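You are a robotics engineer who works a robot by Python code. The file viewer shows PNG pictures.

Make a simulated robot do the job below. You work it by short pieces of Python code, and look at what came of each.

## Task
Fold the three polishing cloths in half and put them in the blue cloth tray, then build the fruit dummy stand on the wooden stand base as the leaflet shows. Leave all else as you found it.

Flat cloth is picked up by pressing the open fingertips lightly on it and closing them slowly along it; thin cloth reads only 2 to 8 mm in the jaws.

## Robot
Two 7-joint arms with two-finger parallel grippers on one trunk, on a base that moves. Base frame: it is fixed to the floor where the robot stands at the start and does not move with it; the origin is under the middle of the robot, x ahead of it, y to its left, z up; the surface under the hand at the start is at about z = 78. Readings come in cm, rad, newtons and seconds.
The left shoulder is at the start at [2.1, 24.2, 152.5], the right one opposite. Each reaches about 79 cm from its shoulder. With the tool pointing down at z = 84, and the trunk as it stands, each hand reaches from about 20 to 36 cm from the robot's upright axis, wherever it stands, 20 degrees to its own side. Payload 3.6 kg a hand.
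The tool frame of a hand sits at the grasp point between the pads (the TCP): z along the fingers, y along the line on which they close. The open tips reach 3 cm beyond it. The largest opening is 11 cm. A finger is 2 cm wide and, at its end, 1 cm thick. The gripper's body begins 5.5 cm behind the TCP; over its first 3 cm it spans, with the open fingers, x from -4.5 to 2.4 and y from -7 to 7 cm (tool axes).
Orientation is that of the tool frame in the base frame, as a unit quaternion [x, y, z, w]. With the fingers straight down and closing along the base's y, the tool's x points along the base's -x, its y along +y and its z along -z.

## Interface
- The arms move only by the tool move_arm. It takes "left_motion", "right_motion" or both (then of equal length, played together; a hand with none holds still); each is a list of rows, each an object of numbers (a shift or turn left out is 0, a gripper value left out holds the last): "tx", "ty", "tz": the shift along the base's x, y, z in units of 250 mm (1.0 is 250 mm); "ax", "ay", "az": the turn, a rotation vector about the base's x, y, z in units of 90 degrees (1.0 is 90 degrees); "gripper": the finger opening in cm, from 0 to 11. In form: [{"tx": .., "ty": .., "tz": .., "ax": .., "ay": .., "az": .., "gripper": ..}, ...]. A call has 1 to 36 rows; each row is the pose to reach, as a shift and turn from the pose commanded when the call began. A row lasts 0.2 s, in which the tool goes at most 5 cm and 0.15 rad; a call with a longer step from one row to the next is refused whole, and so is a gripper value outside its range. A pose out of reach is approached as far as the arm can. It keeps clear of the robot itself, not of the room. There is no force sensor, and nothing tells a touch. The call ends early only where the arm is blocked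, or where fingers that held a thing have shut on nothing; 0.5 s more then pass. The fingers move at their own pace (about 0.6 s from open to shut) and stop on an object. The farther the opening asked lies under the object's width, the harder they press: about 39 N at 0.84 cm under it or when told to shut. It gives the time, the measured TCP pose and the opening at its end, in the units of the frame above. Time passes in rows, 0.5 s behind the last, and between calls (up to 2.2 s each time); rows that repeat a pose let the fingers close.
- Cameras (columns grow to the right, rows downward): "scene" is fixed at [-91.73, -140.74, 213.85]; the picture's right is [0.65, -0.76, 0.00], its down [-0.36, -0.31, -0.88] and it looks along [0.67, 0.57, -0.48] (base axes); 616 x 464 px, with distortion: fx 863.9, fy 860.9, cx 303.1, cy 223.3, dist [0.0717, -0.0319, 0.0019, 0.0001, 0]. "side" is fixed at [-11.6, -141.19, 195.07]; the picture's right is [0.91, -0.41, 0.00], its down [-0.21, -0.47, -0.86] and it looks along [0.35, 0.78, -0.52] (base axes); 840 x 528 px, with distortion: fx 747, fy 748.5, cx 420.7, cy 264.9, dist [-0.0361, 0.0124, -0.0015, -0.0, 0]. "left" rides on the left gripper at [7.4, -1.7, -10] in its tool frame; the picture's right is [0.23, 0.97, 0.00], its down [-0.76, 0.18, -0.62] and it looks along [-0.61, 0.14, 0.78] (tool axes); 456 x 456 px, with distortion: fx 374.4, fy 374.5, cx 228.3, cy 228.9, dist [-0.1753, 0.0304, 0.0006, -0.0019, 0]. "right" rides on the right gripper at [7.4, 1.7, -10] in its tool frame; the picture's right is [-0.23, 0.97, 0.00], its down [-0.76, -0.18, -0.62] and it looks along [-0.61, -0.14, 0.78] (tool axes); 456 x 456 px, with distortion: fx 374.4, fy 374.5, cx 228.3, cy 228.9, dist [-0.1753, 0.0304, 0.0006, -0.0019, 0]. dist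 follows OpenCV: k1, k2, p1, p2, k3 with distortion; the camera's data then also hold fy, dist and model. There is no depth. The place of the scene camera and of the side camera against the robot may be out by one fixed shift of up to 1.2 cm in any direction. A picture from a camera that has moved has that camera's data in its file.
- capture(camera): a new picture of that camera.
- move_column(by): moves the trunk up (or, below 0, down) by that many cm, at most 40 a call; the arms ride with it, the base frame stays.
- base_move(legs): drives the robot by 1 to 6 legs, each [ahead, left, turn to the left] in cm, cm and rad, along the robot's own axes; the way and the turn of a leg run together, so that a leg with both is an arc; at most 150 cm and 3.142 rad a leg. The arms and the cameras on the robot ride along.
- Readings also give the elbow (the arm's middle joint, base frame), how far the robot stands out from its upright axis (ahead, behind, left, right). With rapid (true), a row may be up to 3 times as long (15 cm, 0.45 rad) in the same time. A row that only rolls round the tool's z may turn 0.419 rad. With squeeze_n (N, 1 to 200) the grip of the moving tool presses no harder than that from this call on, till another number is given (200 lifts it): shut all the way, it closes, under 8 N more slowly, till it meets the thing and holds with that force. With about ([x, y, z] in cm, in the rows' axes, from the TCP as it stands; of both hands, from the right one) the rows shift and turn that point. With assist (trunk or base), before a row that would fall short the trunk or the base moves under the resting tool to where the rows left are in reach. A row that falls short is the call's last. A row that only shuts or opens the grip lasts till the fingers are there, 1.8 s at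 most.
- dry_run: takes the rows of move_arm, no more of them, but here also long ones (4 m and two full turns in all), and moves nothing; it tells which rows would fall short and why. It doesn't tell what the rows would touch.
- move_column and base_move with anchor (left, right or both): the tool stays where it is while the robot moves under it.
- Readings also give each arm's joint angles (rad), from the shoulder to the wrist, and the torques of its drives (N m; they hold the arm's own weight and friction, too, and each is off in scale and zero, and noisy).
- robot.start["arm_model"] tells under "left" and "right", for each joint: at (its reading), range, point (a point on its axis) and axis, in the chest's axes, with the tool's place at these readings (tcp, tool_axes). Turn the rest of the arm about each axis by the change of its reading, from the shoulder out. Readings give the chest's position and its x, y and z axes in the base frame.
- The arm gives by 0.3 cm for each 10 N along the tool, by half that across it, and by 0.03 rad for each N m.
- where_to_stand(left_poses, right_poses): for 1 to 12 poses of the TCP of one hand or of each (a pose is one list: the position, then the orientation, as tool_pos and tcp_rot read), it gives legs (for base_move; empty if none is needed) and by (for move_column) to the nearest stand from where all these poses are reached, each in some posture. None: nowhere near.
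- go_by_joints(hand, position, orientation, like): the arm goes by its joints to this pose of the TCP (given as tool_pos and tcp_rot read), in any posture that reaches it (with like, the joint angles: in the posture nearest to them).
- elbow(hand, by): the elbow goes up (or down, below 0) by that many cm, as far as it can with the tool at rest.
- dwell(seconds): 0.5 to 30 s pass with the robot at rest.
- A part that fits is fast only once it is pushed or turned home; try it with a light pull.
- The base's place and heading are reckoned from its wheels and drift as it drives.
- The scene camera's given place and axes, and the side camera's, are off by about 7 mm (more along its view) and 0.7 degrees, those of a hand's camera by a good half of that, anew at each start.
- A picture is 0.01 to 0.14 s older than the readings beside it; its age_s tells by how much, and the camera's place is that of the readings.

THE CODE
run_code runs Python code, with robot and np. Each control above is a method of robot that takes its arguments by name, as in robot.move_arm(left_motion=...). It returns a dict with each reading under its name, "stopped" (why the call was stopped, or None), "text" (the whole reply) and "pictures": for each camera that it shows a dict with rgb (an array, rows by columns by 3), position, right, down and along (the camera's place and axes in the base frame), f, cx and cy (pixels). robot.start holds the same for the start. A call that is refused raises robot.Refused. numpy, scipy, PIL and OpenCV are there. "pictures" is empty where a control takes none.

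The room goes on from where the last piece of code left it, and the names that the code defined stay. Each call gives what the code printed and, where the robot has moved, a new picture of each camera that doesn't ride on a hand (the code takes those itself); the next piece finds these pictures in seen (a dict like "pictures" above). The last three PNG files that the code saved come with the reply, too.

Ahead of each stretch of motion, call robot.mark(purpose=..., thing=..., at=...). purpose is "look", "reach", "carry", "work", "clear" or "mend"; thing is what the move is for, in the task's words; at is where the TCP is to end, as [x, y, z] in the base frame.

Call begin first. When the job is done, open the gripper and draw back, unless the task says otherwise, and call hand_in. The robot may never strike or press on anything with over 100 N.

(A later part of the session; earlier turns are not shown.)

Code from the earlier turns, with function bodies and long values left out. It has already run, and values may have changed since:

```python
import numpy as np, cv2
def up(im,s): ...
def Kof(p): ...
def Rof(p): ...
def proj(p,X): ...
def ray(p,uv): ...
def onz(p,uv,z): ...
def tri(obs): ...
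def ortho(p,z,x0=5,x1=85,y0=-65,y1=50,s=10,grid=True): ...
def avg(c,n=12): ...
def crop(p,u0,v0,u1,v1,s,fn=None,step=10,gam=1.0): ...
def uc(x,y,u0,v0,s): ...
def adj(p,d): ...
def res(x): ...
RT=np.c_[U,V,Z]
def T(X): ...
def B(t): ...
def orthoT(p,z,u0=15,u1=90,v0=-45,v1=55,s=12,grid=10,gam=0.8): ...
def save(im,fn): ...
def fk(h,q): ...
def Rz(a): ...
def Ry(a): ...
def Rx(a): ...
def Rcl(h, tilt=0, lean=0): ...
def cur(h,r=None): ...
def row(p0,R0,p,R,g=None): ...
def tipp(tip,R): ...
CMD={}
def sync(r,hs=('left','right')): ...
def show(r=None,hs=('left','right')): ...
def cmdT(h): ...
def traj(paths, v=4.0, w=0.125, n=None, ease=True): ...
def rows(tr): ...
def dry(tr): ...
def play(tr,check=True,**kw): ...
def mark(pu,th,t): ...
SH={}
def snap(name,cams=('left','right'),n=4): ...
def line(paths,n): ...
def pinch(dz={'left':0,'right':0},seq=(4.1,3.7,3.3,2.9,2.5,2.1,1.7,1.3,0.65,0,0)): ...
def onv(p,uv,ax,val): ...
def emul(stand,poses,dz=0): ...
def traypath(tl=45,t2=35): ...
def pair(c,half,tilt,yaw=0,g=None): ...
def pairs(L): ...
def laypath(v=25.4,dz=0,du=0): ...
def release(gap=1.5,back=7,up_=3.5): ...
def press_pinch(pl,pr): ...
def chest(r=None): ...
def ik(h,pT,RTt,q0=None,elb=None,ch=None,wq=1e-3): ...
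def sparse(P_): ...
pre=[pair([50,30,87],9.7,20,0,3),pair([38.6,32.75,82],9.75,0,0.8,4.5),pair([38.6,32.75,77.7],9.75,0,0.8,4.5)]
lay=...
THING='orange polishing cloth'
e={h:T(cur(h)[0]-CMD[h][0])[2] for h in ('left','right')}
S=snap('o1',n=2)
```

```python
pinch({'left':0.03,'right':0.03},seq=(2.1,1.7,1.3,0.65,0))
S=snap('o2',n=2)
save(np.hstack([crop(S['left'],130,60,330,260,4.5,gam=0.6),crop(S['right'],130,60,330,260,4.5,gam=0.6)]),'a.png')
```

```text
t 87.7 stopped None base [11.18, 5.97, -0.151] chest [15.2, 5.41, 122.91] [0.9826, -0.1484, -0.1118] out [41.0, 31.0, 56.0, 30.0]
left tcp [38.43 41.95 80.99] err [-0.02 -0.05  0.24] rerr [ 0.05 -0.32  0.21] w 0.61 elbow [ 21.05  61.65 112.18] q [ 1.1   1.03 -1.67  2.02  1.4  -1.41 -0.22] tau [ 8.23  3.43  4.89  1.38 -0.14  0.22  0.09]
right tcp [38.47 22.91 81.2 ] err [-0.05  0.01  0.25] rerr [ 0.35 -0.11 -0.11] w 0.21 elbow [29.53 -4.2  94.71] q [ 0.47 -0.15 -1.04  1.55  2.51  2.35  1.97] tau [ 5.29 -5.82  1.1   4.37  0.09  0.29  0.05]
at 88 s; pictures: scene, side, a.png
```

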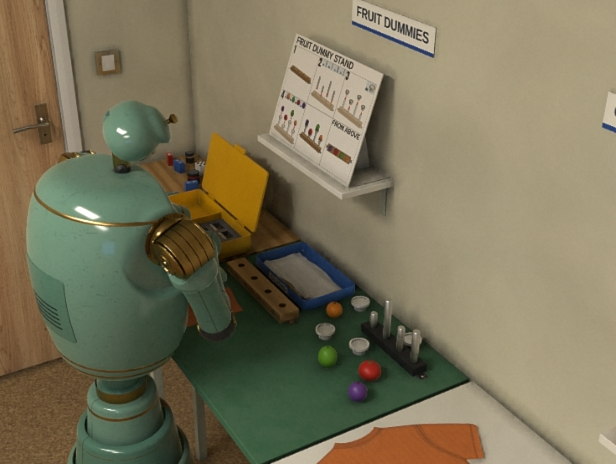

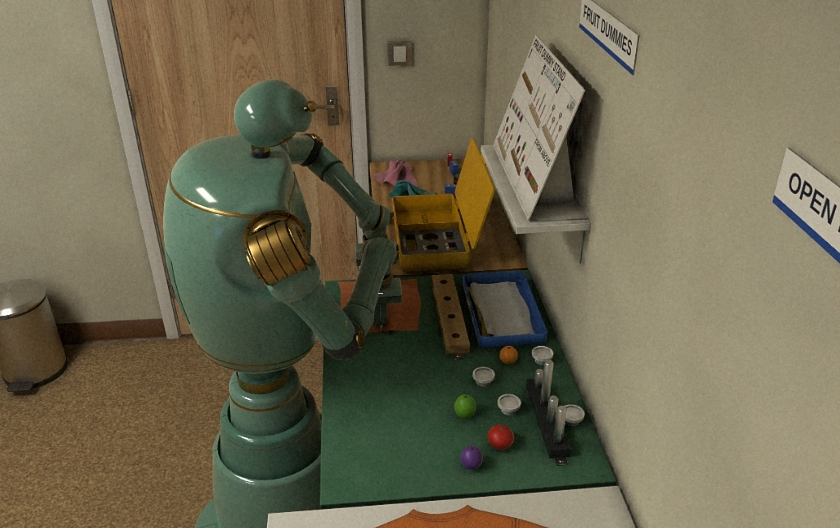

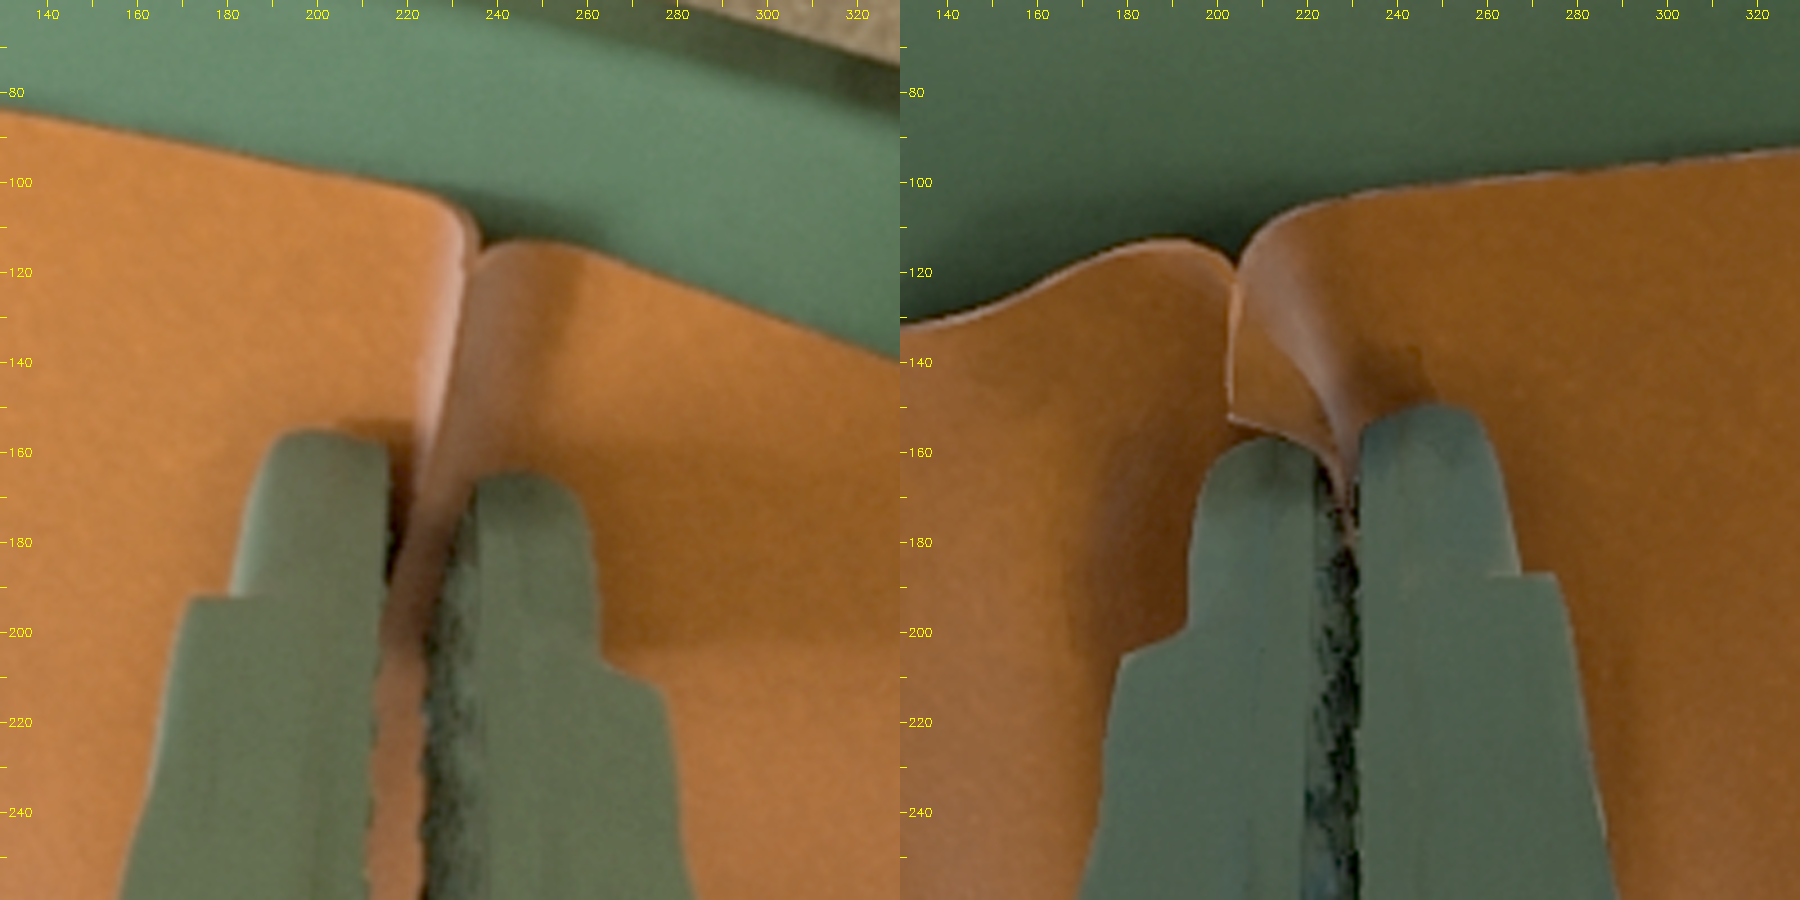

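```python
mark('work',THING,[47,36,97.5])
tr=traj(pairs([pair([38.5,32.45,79],9.55,0,0.2),pair([38.7,32,84],9.55,8,0),pair([42.5,29.5,91],9.55,28),pair([49,26.5,95.3],9.55,38)]),v=2.0)
play(tr)
S=snap('o3',('left','right','side','scene'),n=1)
save(np.hstack([up(S['left']['rgb'],2),up(S['right']['rgb'],2)]),'a.png')
save(np.hstack([crop(S['side'],330,190,510,400,4,gam=0.8),crop(S['scene'],160,160,370,370,4,gam=0.8)]),'b.png')
```

```text
t 90.8 stopped None base [11.18, 5.97, -0.151] chest [15.28, 5.43, 122.83] [0.9825, -0.1484, -0.113] out [46.0, 31.0, 56.0, 31.0]
left tcp [47.1  36.05 97.58] err [-0.05  0.   -0.08] rerr [-0.1  -0.31  0.25] w 0.2 elbow [ 22.66  61.9  114.92] q [ 1.25  1.02 -1.52  2.41  1.   -1.57  0.21] tau [11.14  3.38  7.46  1.97 -0.61 -0.07  0.13]
right tcp [47.18 16.93 97.66] err [ 0.03 -0.02 -0.  ] rerr [ 0.07 -0.08 -0.13] w 0.21 elbow [ 45.71  -9.49 106.8 ] q [ 1.15  0.12 -1.49  2.06  2.31  2.82  2.1 ] tau [10.24 -2.96  5.38  2.94 -0.52 -0.39 -0.04]
at 91 s; pictures: scene, side, a.png, b.png
```

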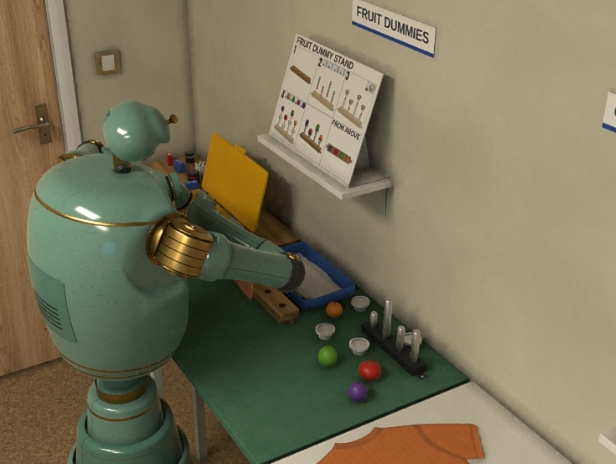

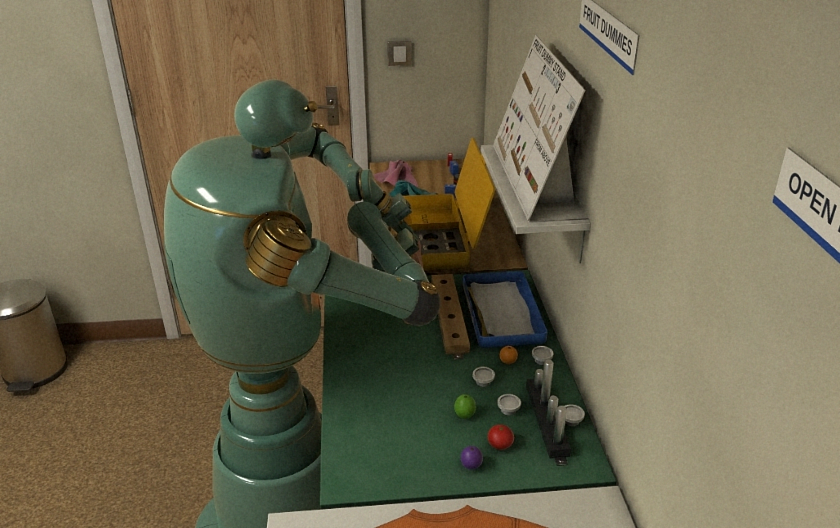

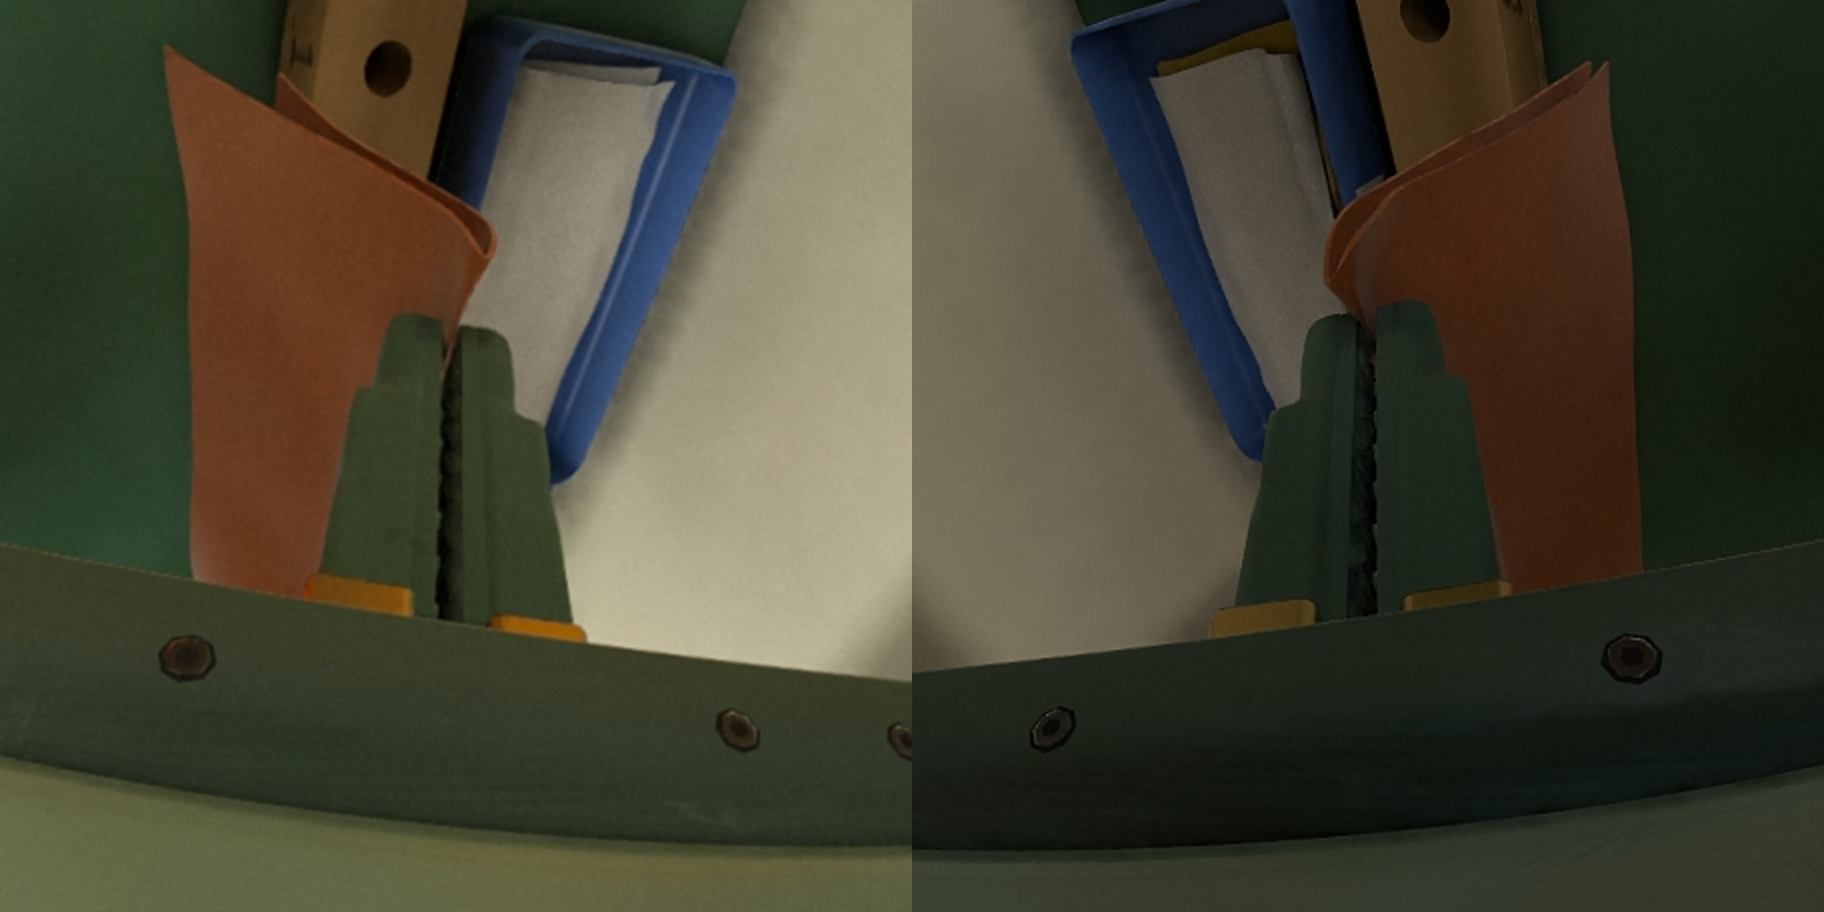

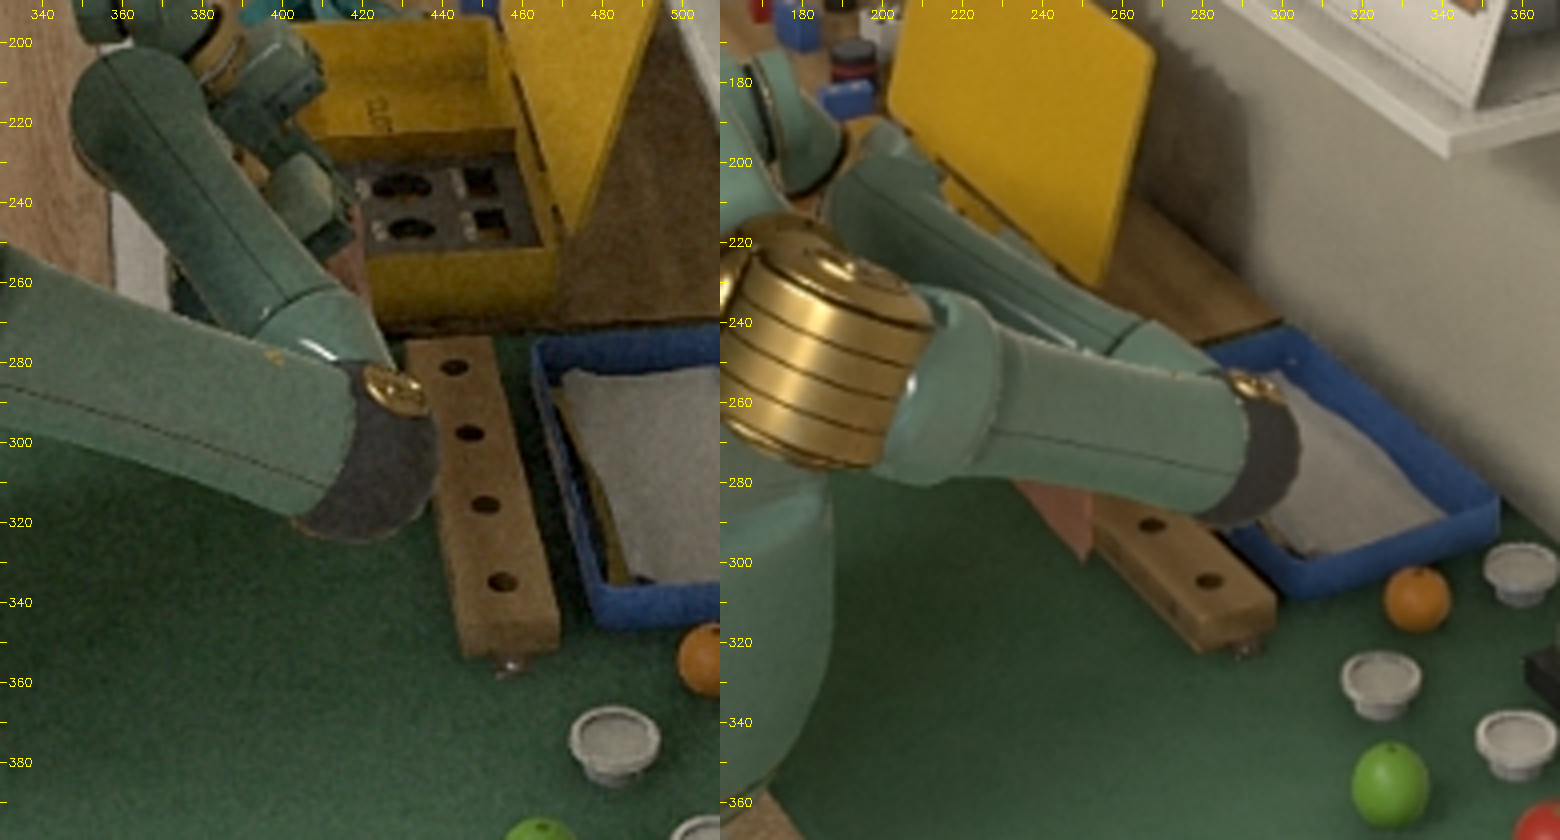

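```python
mark('carry',THING,[74.5,35,96])
play(traj(pairs([pair([63,25.6,95.3],9.55,42),pair([76.6,25.5,93.8],9.55,47)]),v=3.0))
S=snap('o5',('left','right','side','scene'),n=1)
save(np.hstack([up(S['left']['rgb'],2),up(S['right']['rgb'],2)]),'a.png')
save(np.hstack([crop(S['side'],400,190,580,370,5,gam=0.8),crop(S['scene'],210,160,390,340,5,gam=0.8)]),'b.png')
save(np.hstack([orthoT(S[h],82.5,u0=66,u1=87,v0=2,v1=50,s=18,grid=2) for h in ('left','right')]),'c.png')
```

```text
t 94.7 stopped None base [11.18, 5.97, -0.151] chest [15.3, 5.42, 122.86] [0.9824, -0.1484, -0.1131] out [72.0, 31.0, 42.0, 30.0]
left tcp [74.39 35.07 95.77] err [-0.02  0.02 -0.08] rerr [-0.08 -0.08  0.03] w 0.2 elbow [ 35.9   49.71 113.39] q [ 1.35  0.45 -1.47  1.26  0.93 -0.97 -0.38] tau [20.58  1.47  9.34  2.   -0.49  0.23  0.06]
right tcp [74.41 15.94 95.89] err [ 0.01 -0.01  0.04] rerr [0.09 0.24 0.13] w 0.21 elbow [ 42.12  -5.77 103.11] q [ 0.93 -0.05 -0.73  1.21  2.54  1.6   1.99] tau [14.62 -3.96  3.1   5.62 -0.61 -0.47 -0.04]
at 95 s; pictures: scene, side, a.png, b.png, c.png
```

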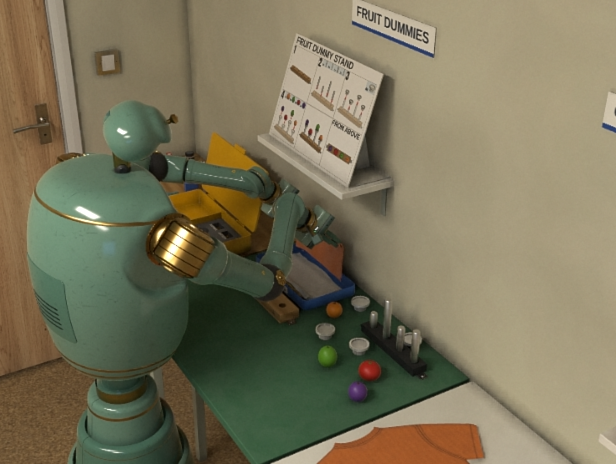

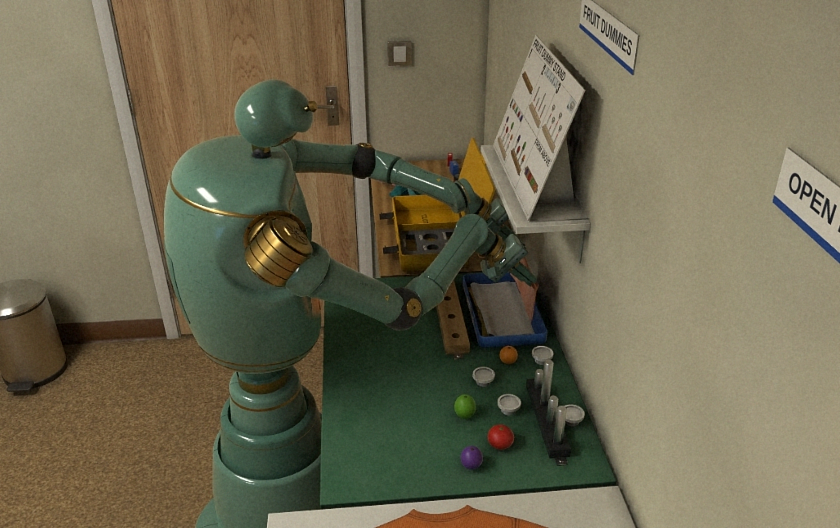

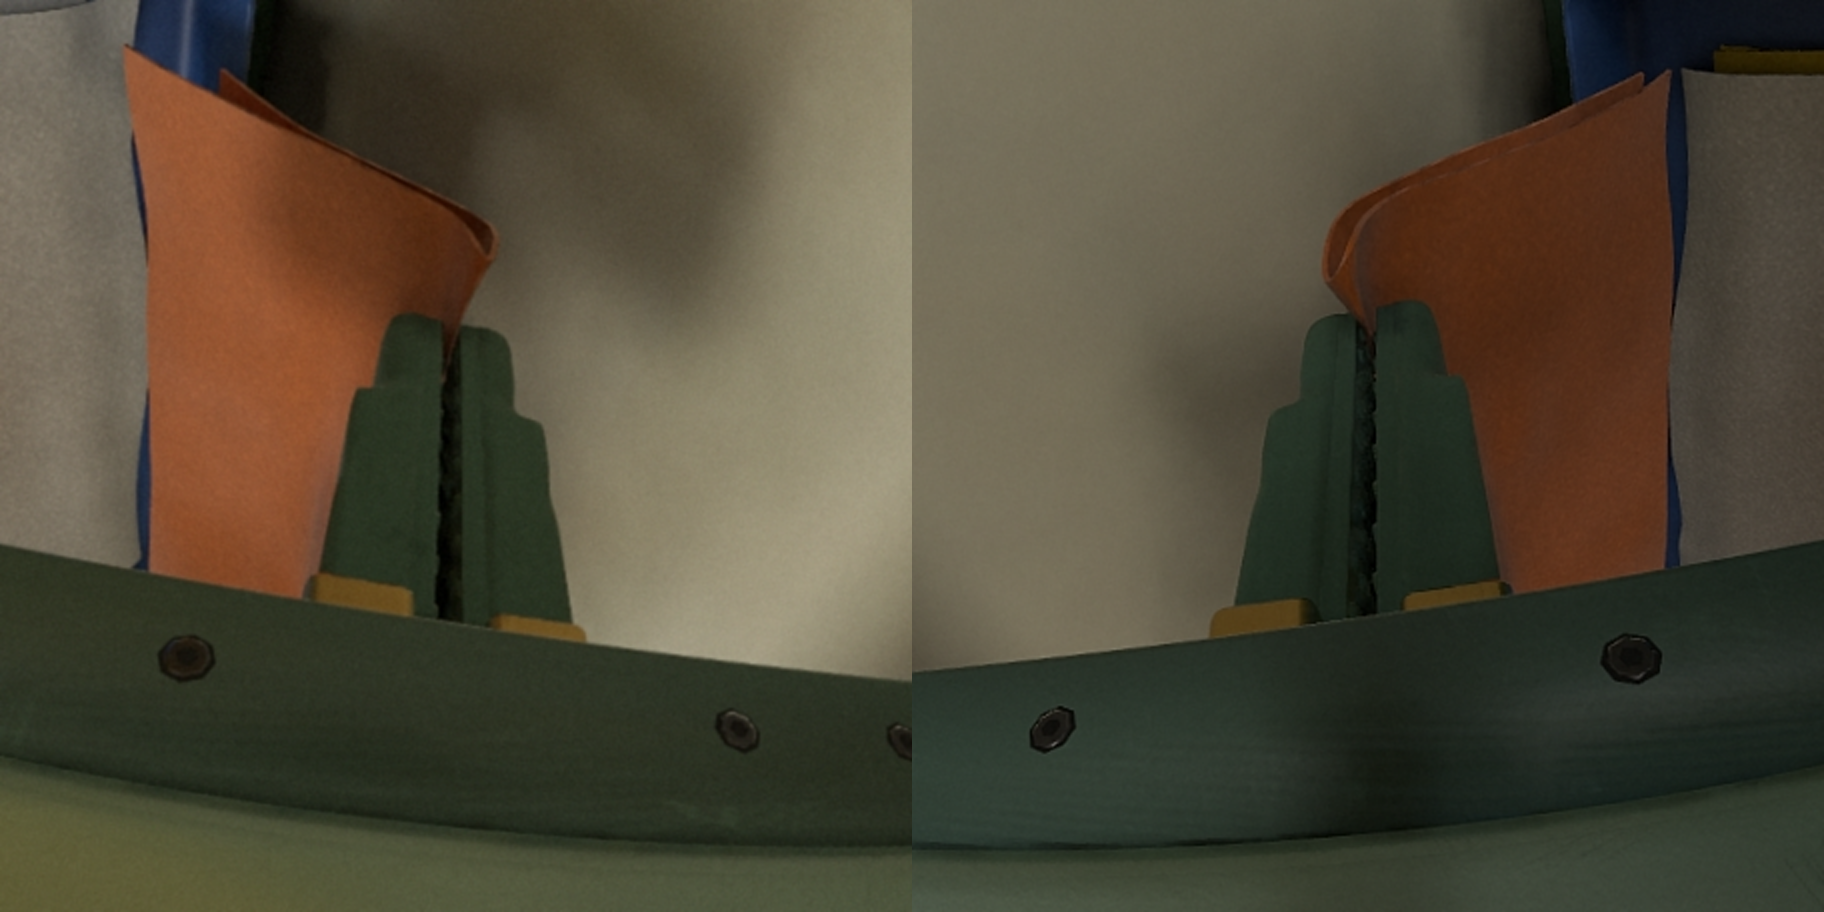

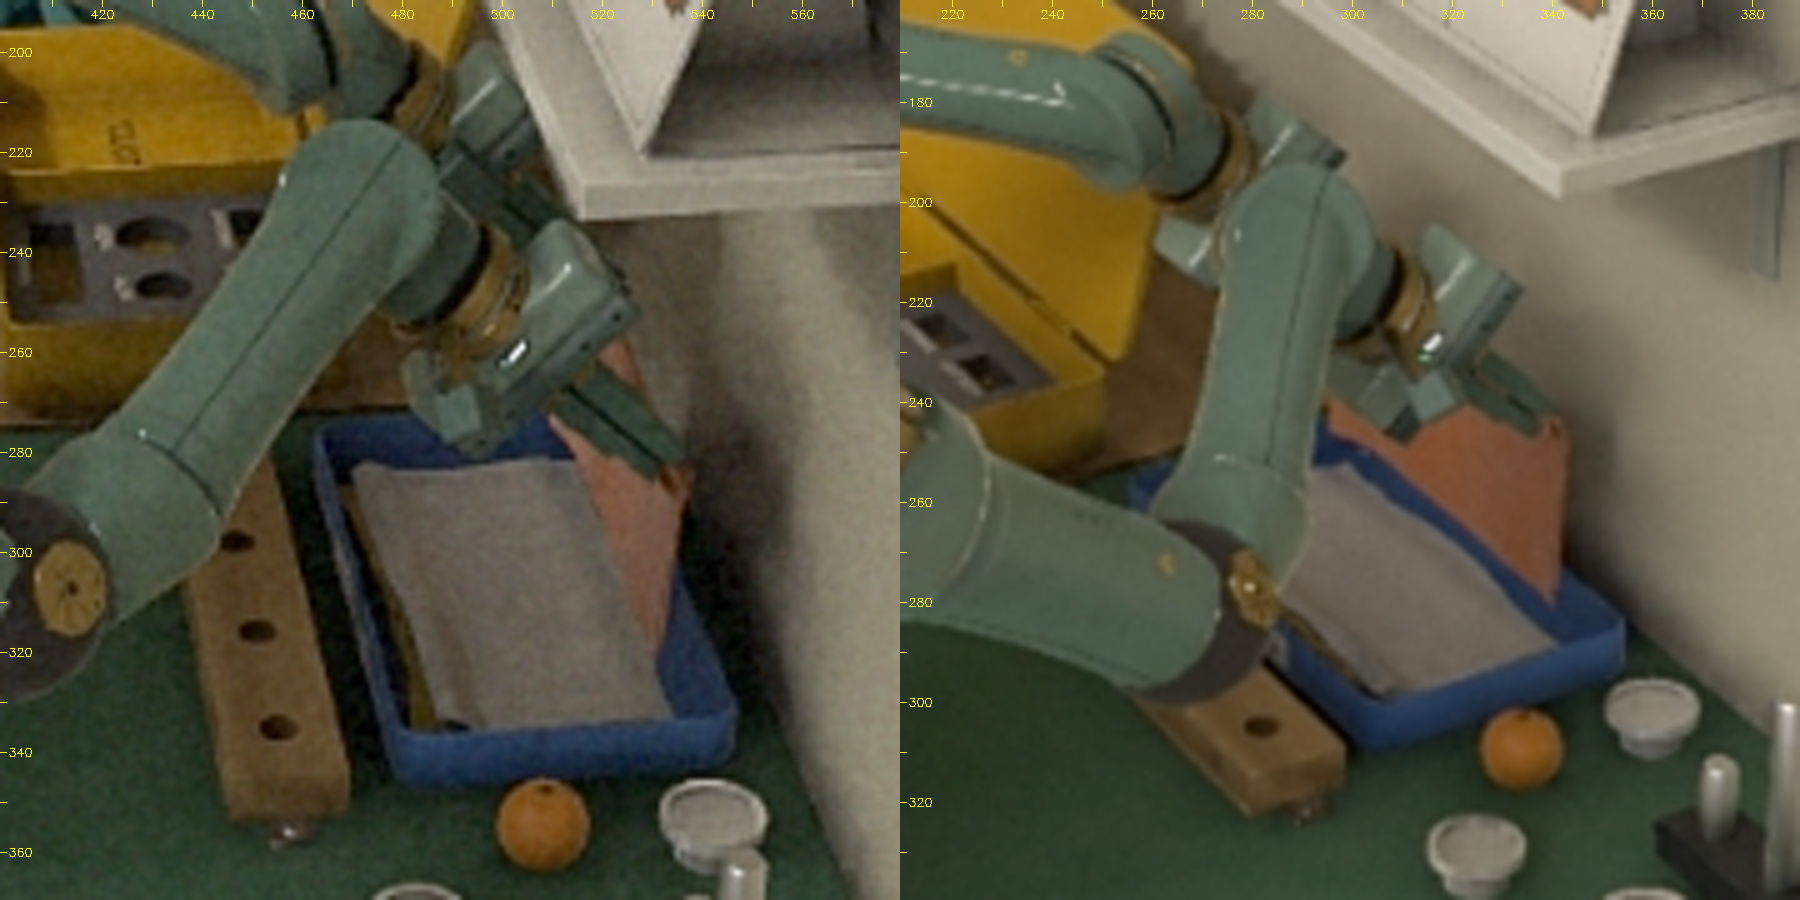

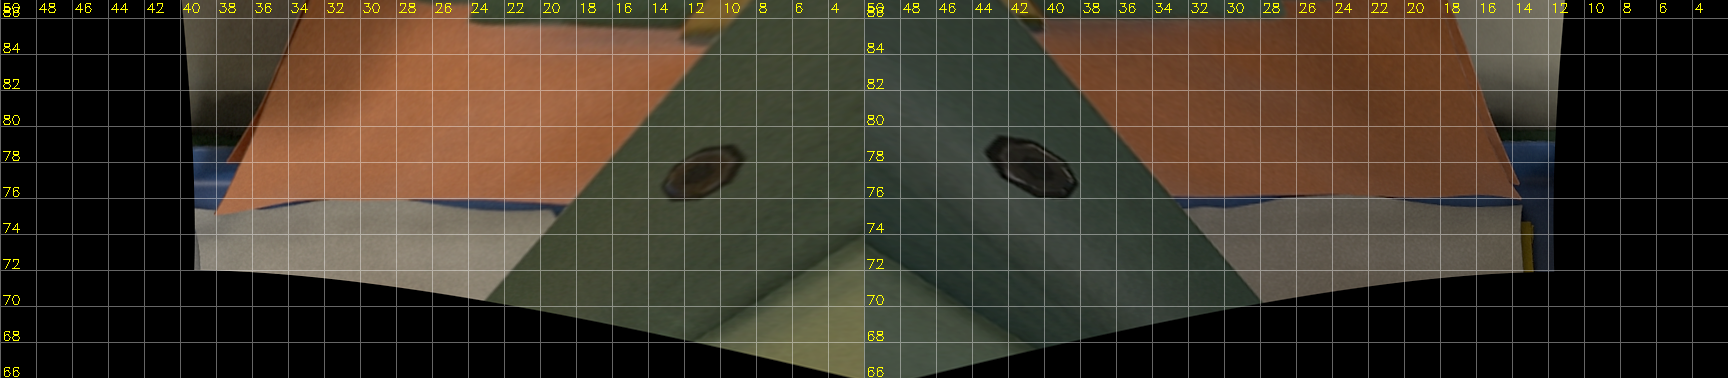

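```python
mark('carry',THING,[64.7,35,83.6])
L=pairs([pair([u,25.7,z],9.55,t) for u,z,t in [(77.7,91.5,47),(76.8,90.0,47),(74.7,88.5,46),(72.1,86.4,45),(69.4,83.9,43),(66.7,81.4,42)]])
play(traj(L,v=1.3))
S=snap('o6',('left','right','side','scene'),n=2)
save(np.hstack([up(S['left']['rgb'],2),up(S['right']['rgb'],2)]),'a.png')
save(np.hstack([orthoT(S[h],78.7,u0=60,u1=82,v0=a,v1=a+22,s=38,grid=2,gam=0.6) for h,a in (('left',22),('right',8))]),'b.png')
```

```text
t 98.8 stopped None base [11.18, 5.97, -0.151] chest [15.29, 5.43, 122.85] [0.9824, -0.1484, -0.113] out [63.0, 31.0, 45.0, 31.0]
left tcp [64.69 35.3  83.57] err [ 0.    0.05 -0.06] rerr [-0.04  0.16  0.22] w 0.2 elbow [ 30.66  52.36 107.31] q [ 1.09  0.57 -1.49  1.47  0.67 -0.98 -0.19] tau [16.44  2.46  8.26  2.19 -0.42  0.22 -0.03]
right tcp [64.6  16.18 83.64] err [-0.09  0.03  0.01] rerr [ 0.31 -0.04  0.08] w 0.21 elbow [35.07 -7.4  96.4 ] q [ 0.62 -0.03 -0.82  1.34  2.42  1.55  2.15] tau [11.42 -5.03  2.27  6.18 -0.61 -0.49 -0.03]
at 99 s; pictures: scene, side, a.png, b.png
```

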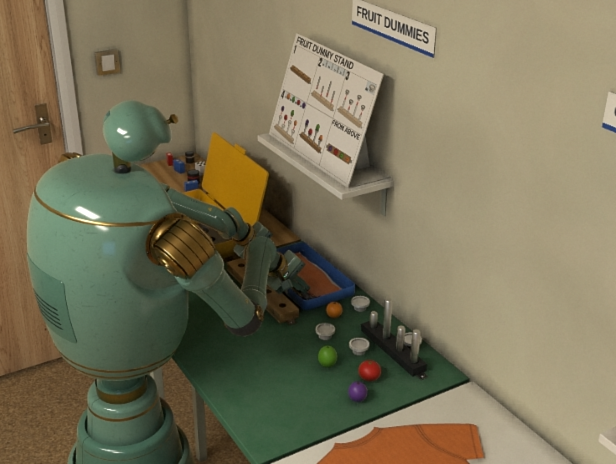

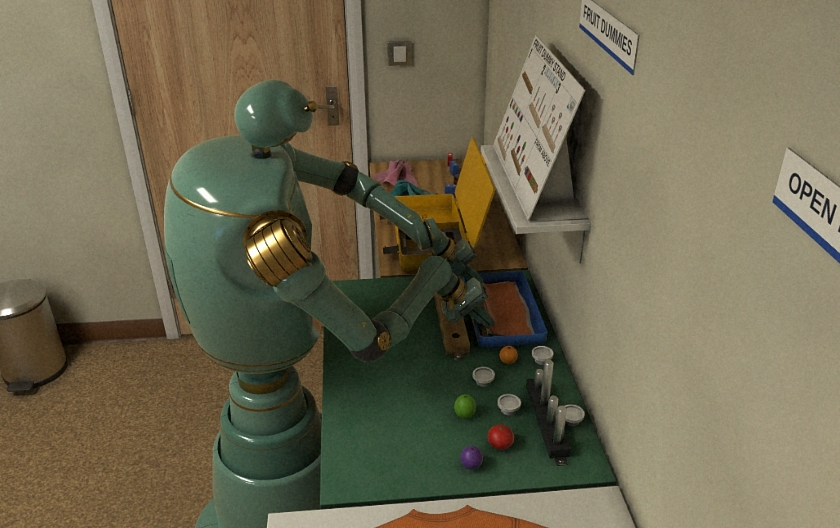

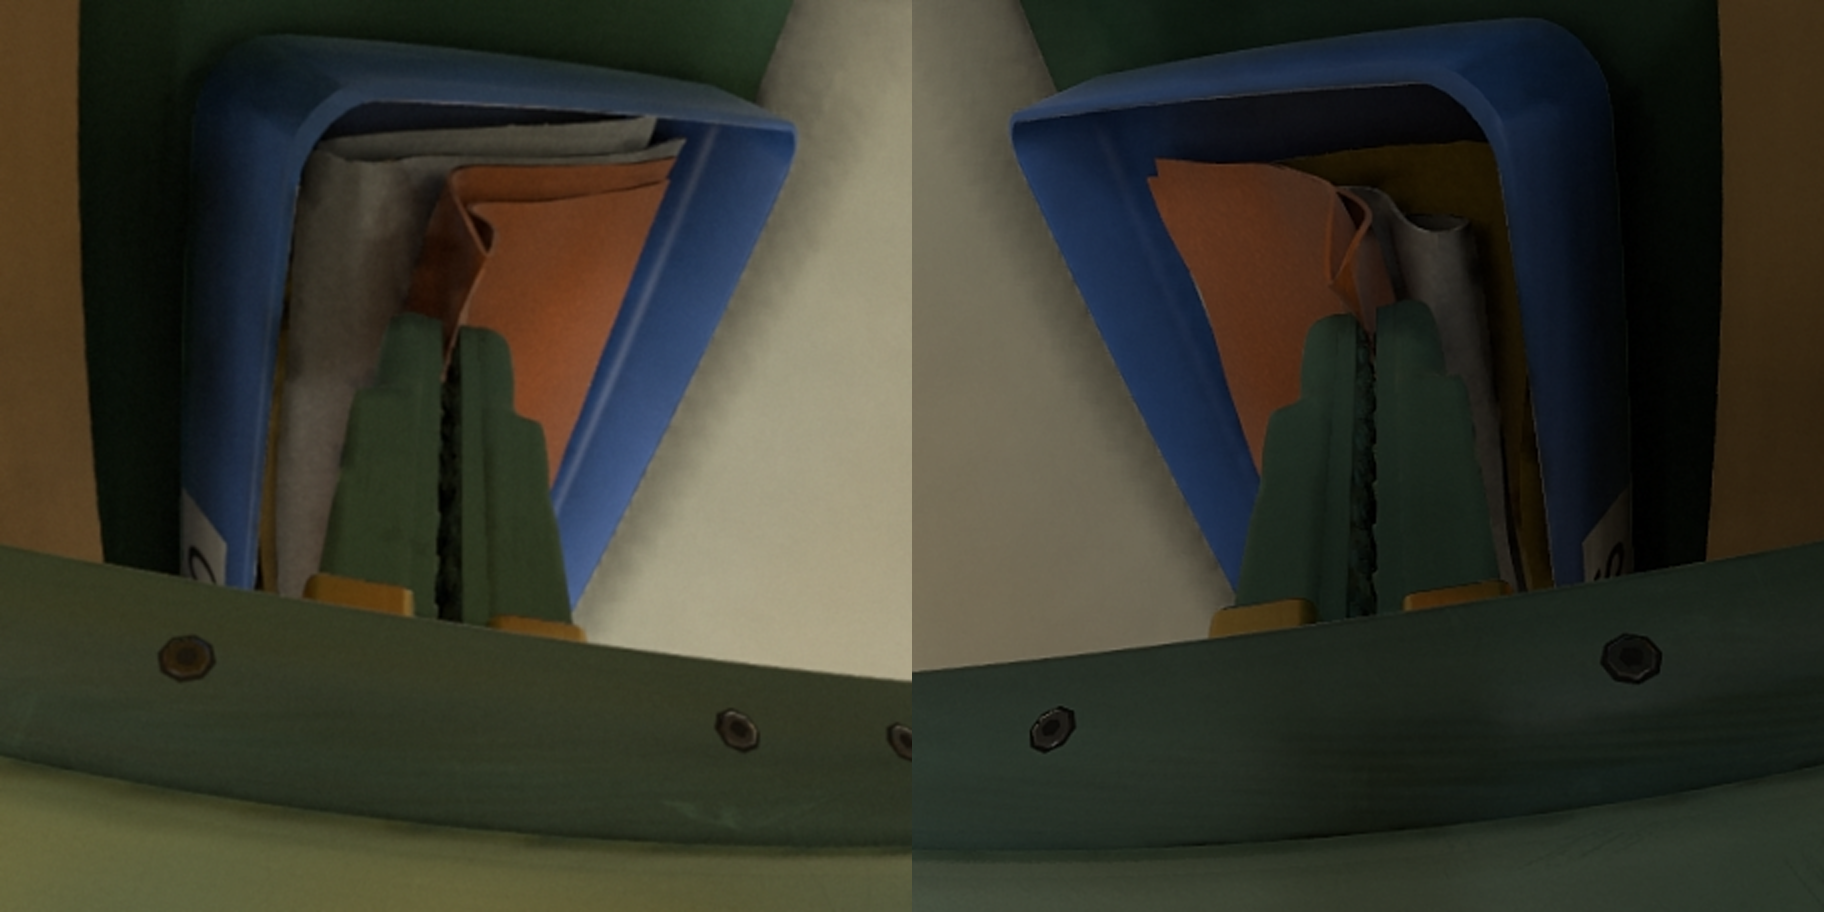

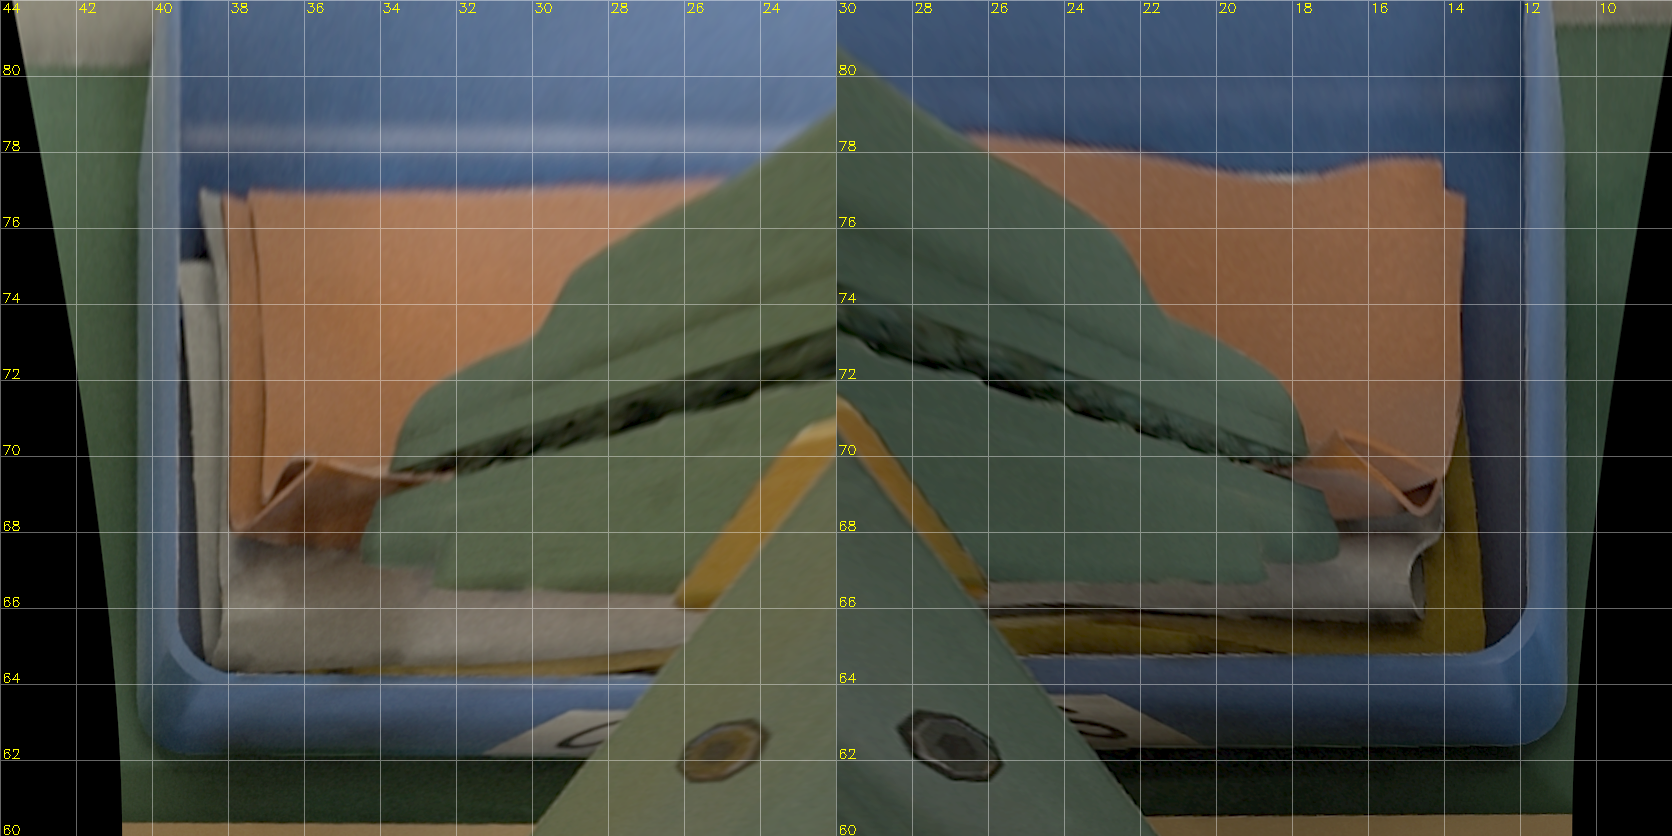

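```python
mark('clear',THING,[60,35,92])
tr={}
for h in ('left','right'):
    p,R=cmdT(h); p=p+[-0.45,0,0.05]; a=-R[:,2]; sh=np.array([0.15,0,0.15]); gap=1.5
    tr[h]=[(p,R,0.0),(p+sh*0.5,R,gap),(p+sh,R,gap),(p+sh,R,gap)]+[(p+sh+a*d+np.array([0,0,e]),R,gap) for d,e in [(0.4,0),(1.1,0),(2.0,0.1),(3.2,0.6),(4.8,1.75),(6.2,3),(7,3.5)]]
play(tr)
S=snap('o7',('left','right','side','scene'),n=4)
save(np.hstack([up(S['left']['rgb'],2),up(S['right']['rgb'],2)]),'a.png')
save(np.hstack([orthoT(S[h],78.8,u0=58,u1=84,v0=8,v1=44,s=24,grid=2,gam=0.6) for h in ('left','right')]),'b.png')
save(np.hstack([crop(S['side'],455,262,555,352,9,gam=0.6),crop(S['scene'],260,230,360,320,9,gam=0.6)]),'c.png')
```

```text
t 101.5 stopped None base [11.18, 5.97, -0.151] chest [15.27, 5.4, 122.91] [0.9825, -0.1484, -0.1126] out [58.0, 31.0, 50.0, 31.0]
left tcp [59.71 35.25 92.44] err [ 0.01  0.   -0.09] rerr [-0.04  0.16  0.22] w 1.5 elbow [ 28.36  56.98 111.12] q [ 1.18  0.75 -1.46  1.89  0.84 -1.28 -0.05] tau [16.12  2.14  9.29  2.09 -0.38 -0.01  0.  ]
right tcp [59.67 16.15 92.5 ] err [-0.04  0.   -0.03] rerr [ 0.24 -0.13  0.05] w 1.51 elbow [36.39 -9.16 97.  ] q [ 0.67  0.04 -0.92  1.72  2.26  2.05  1.92] tau [10.87 -4.82  3.21  5.5  -0.65 -0.47  0.  ]
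at 101 s; pictures: scene, side, a.png, b.png, c.png
```

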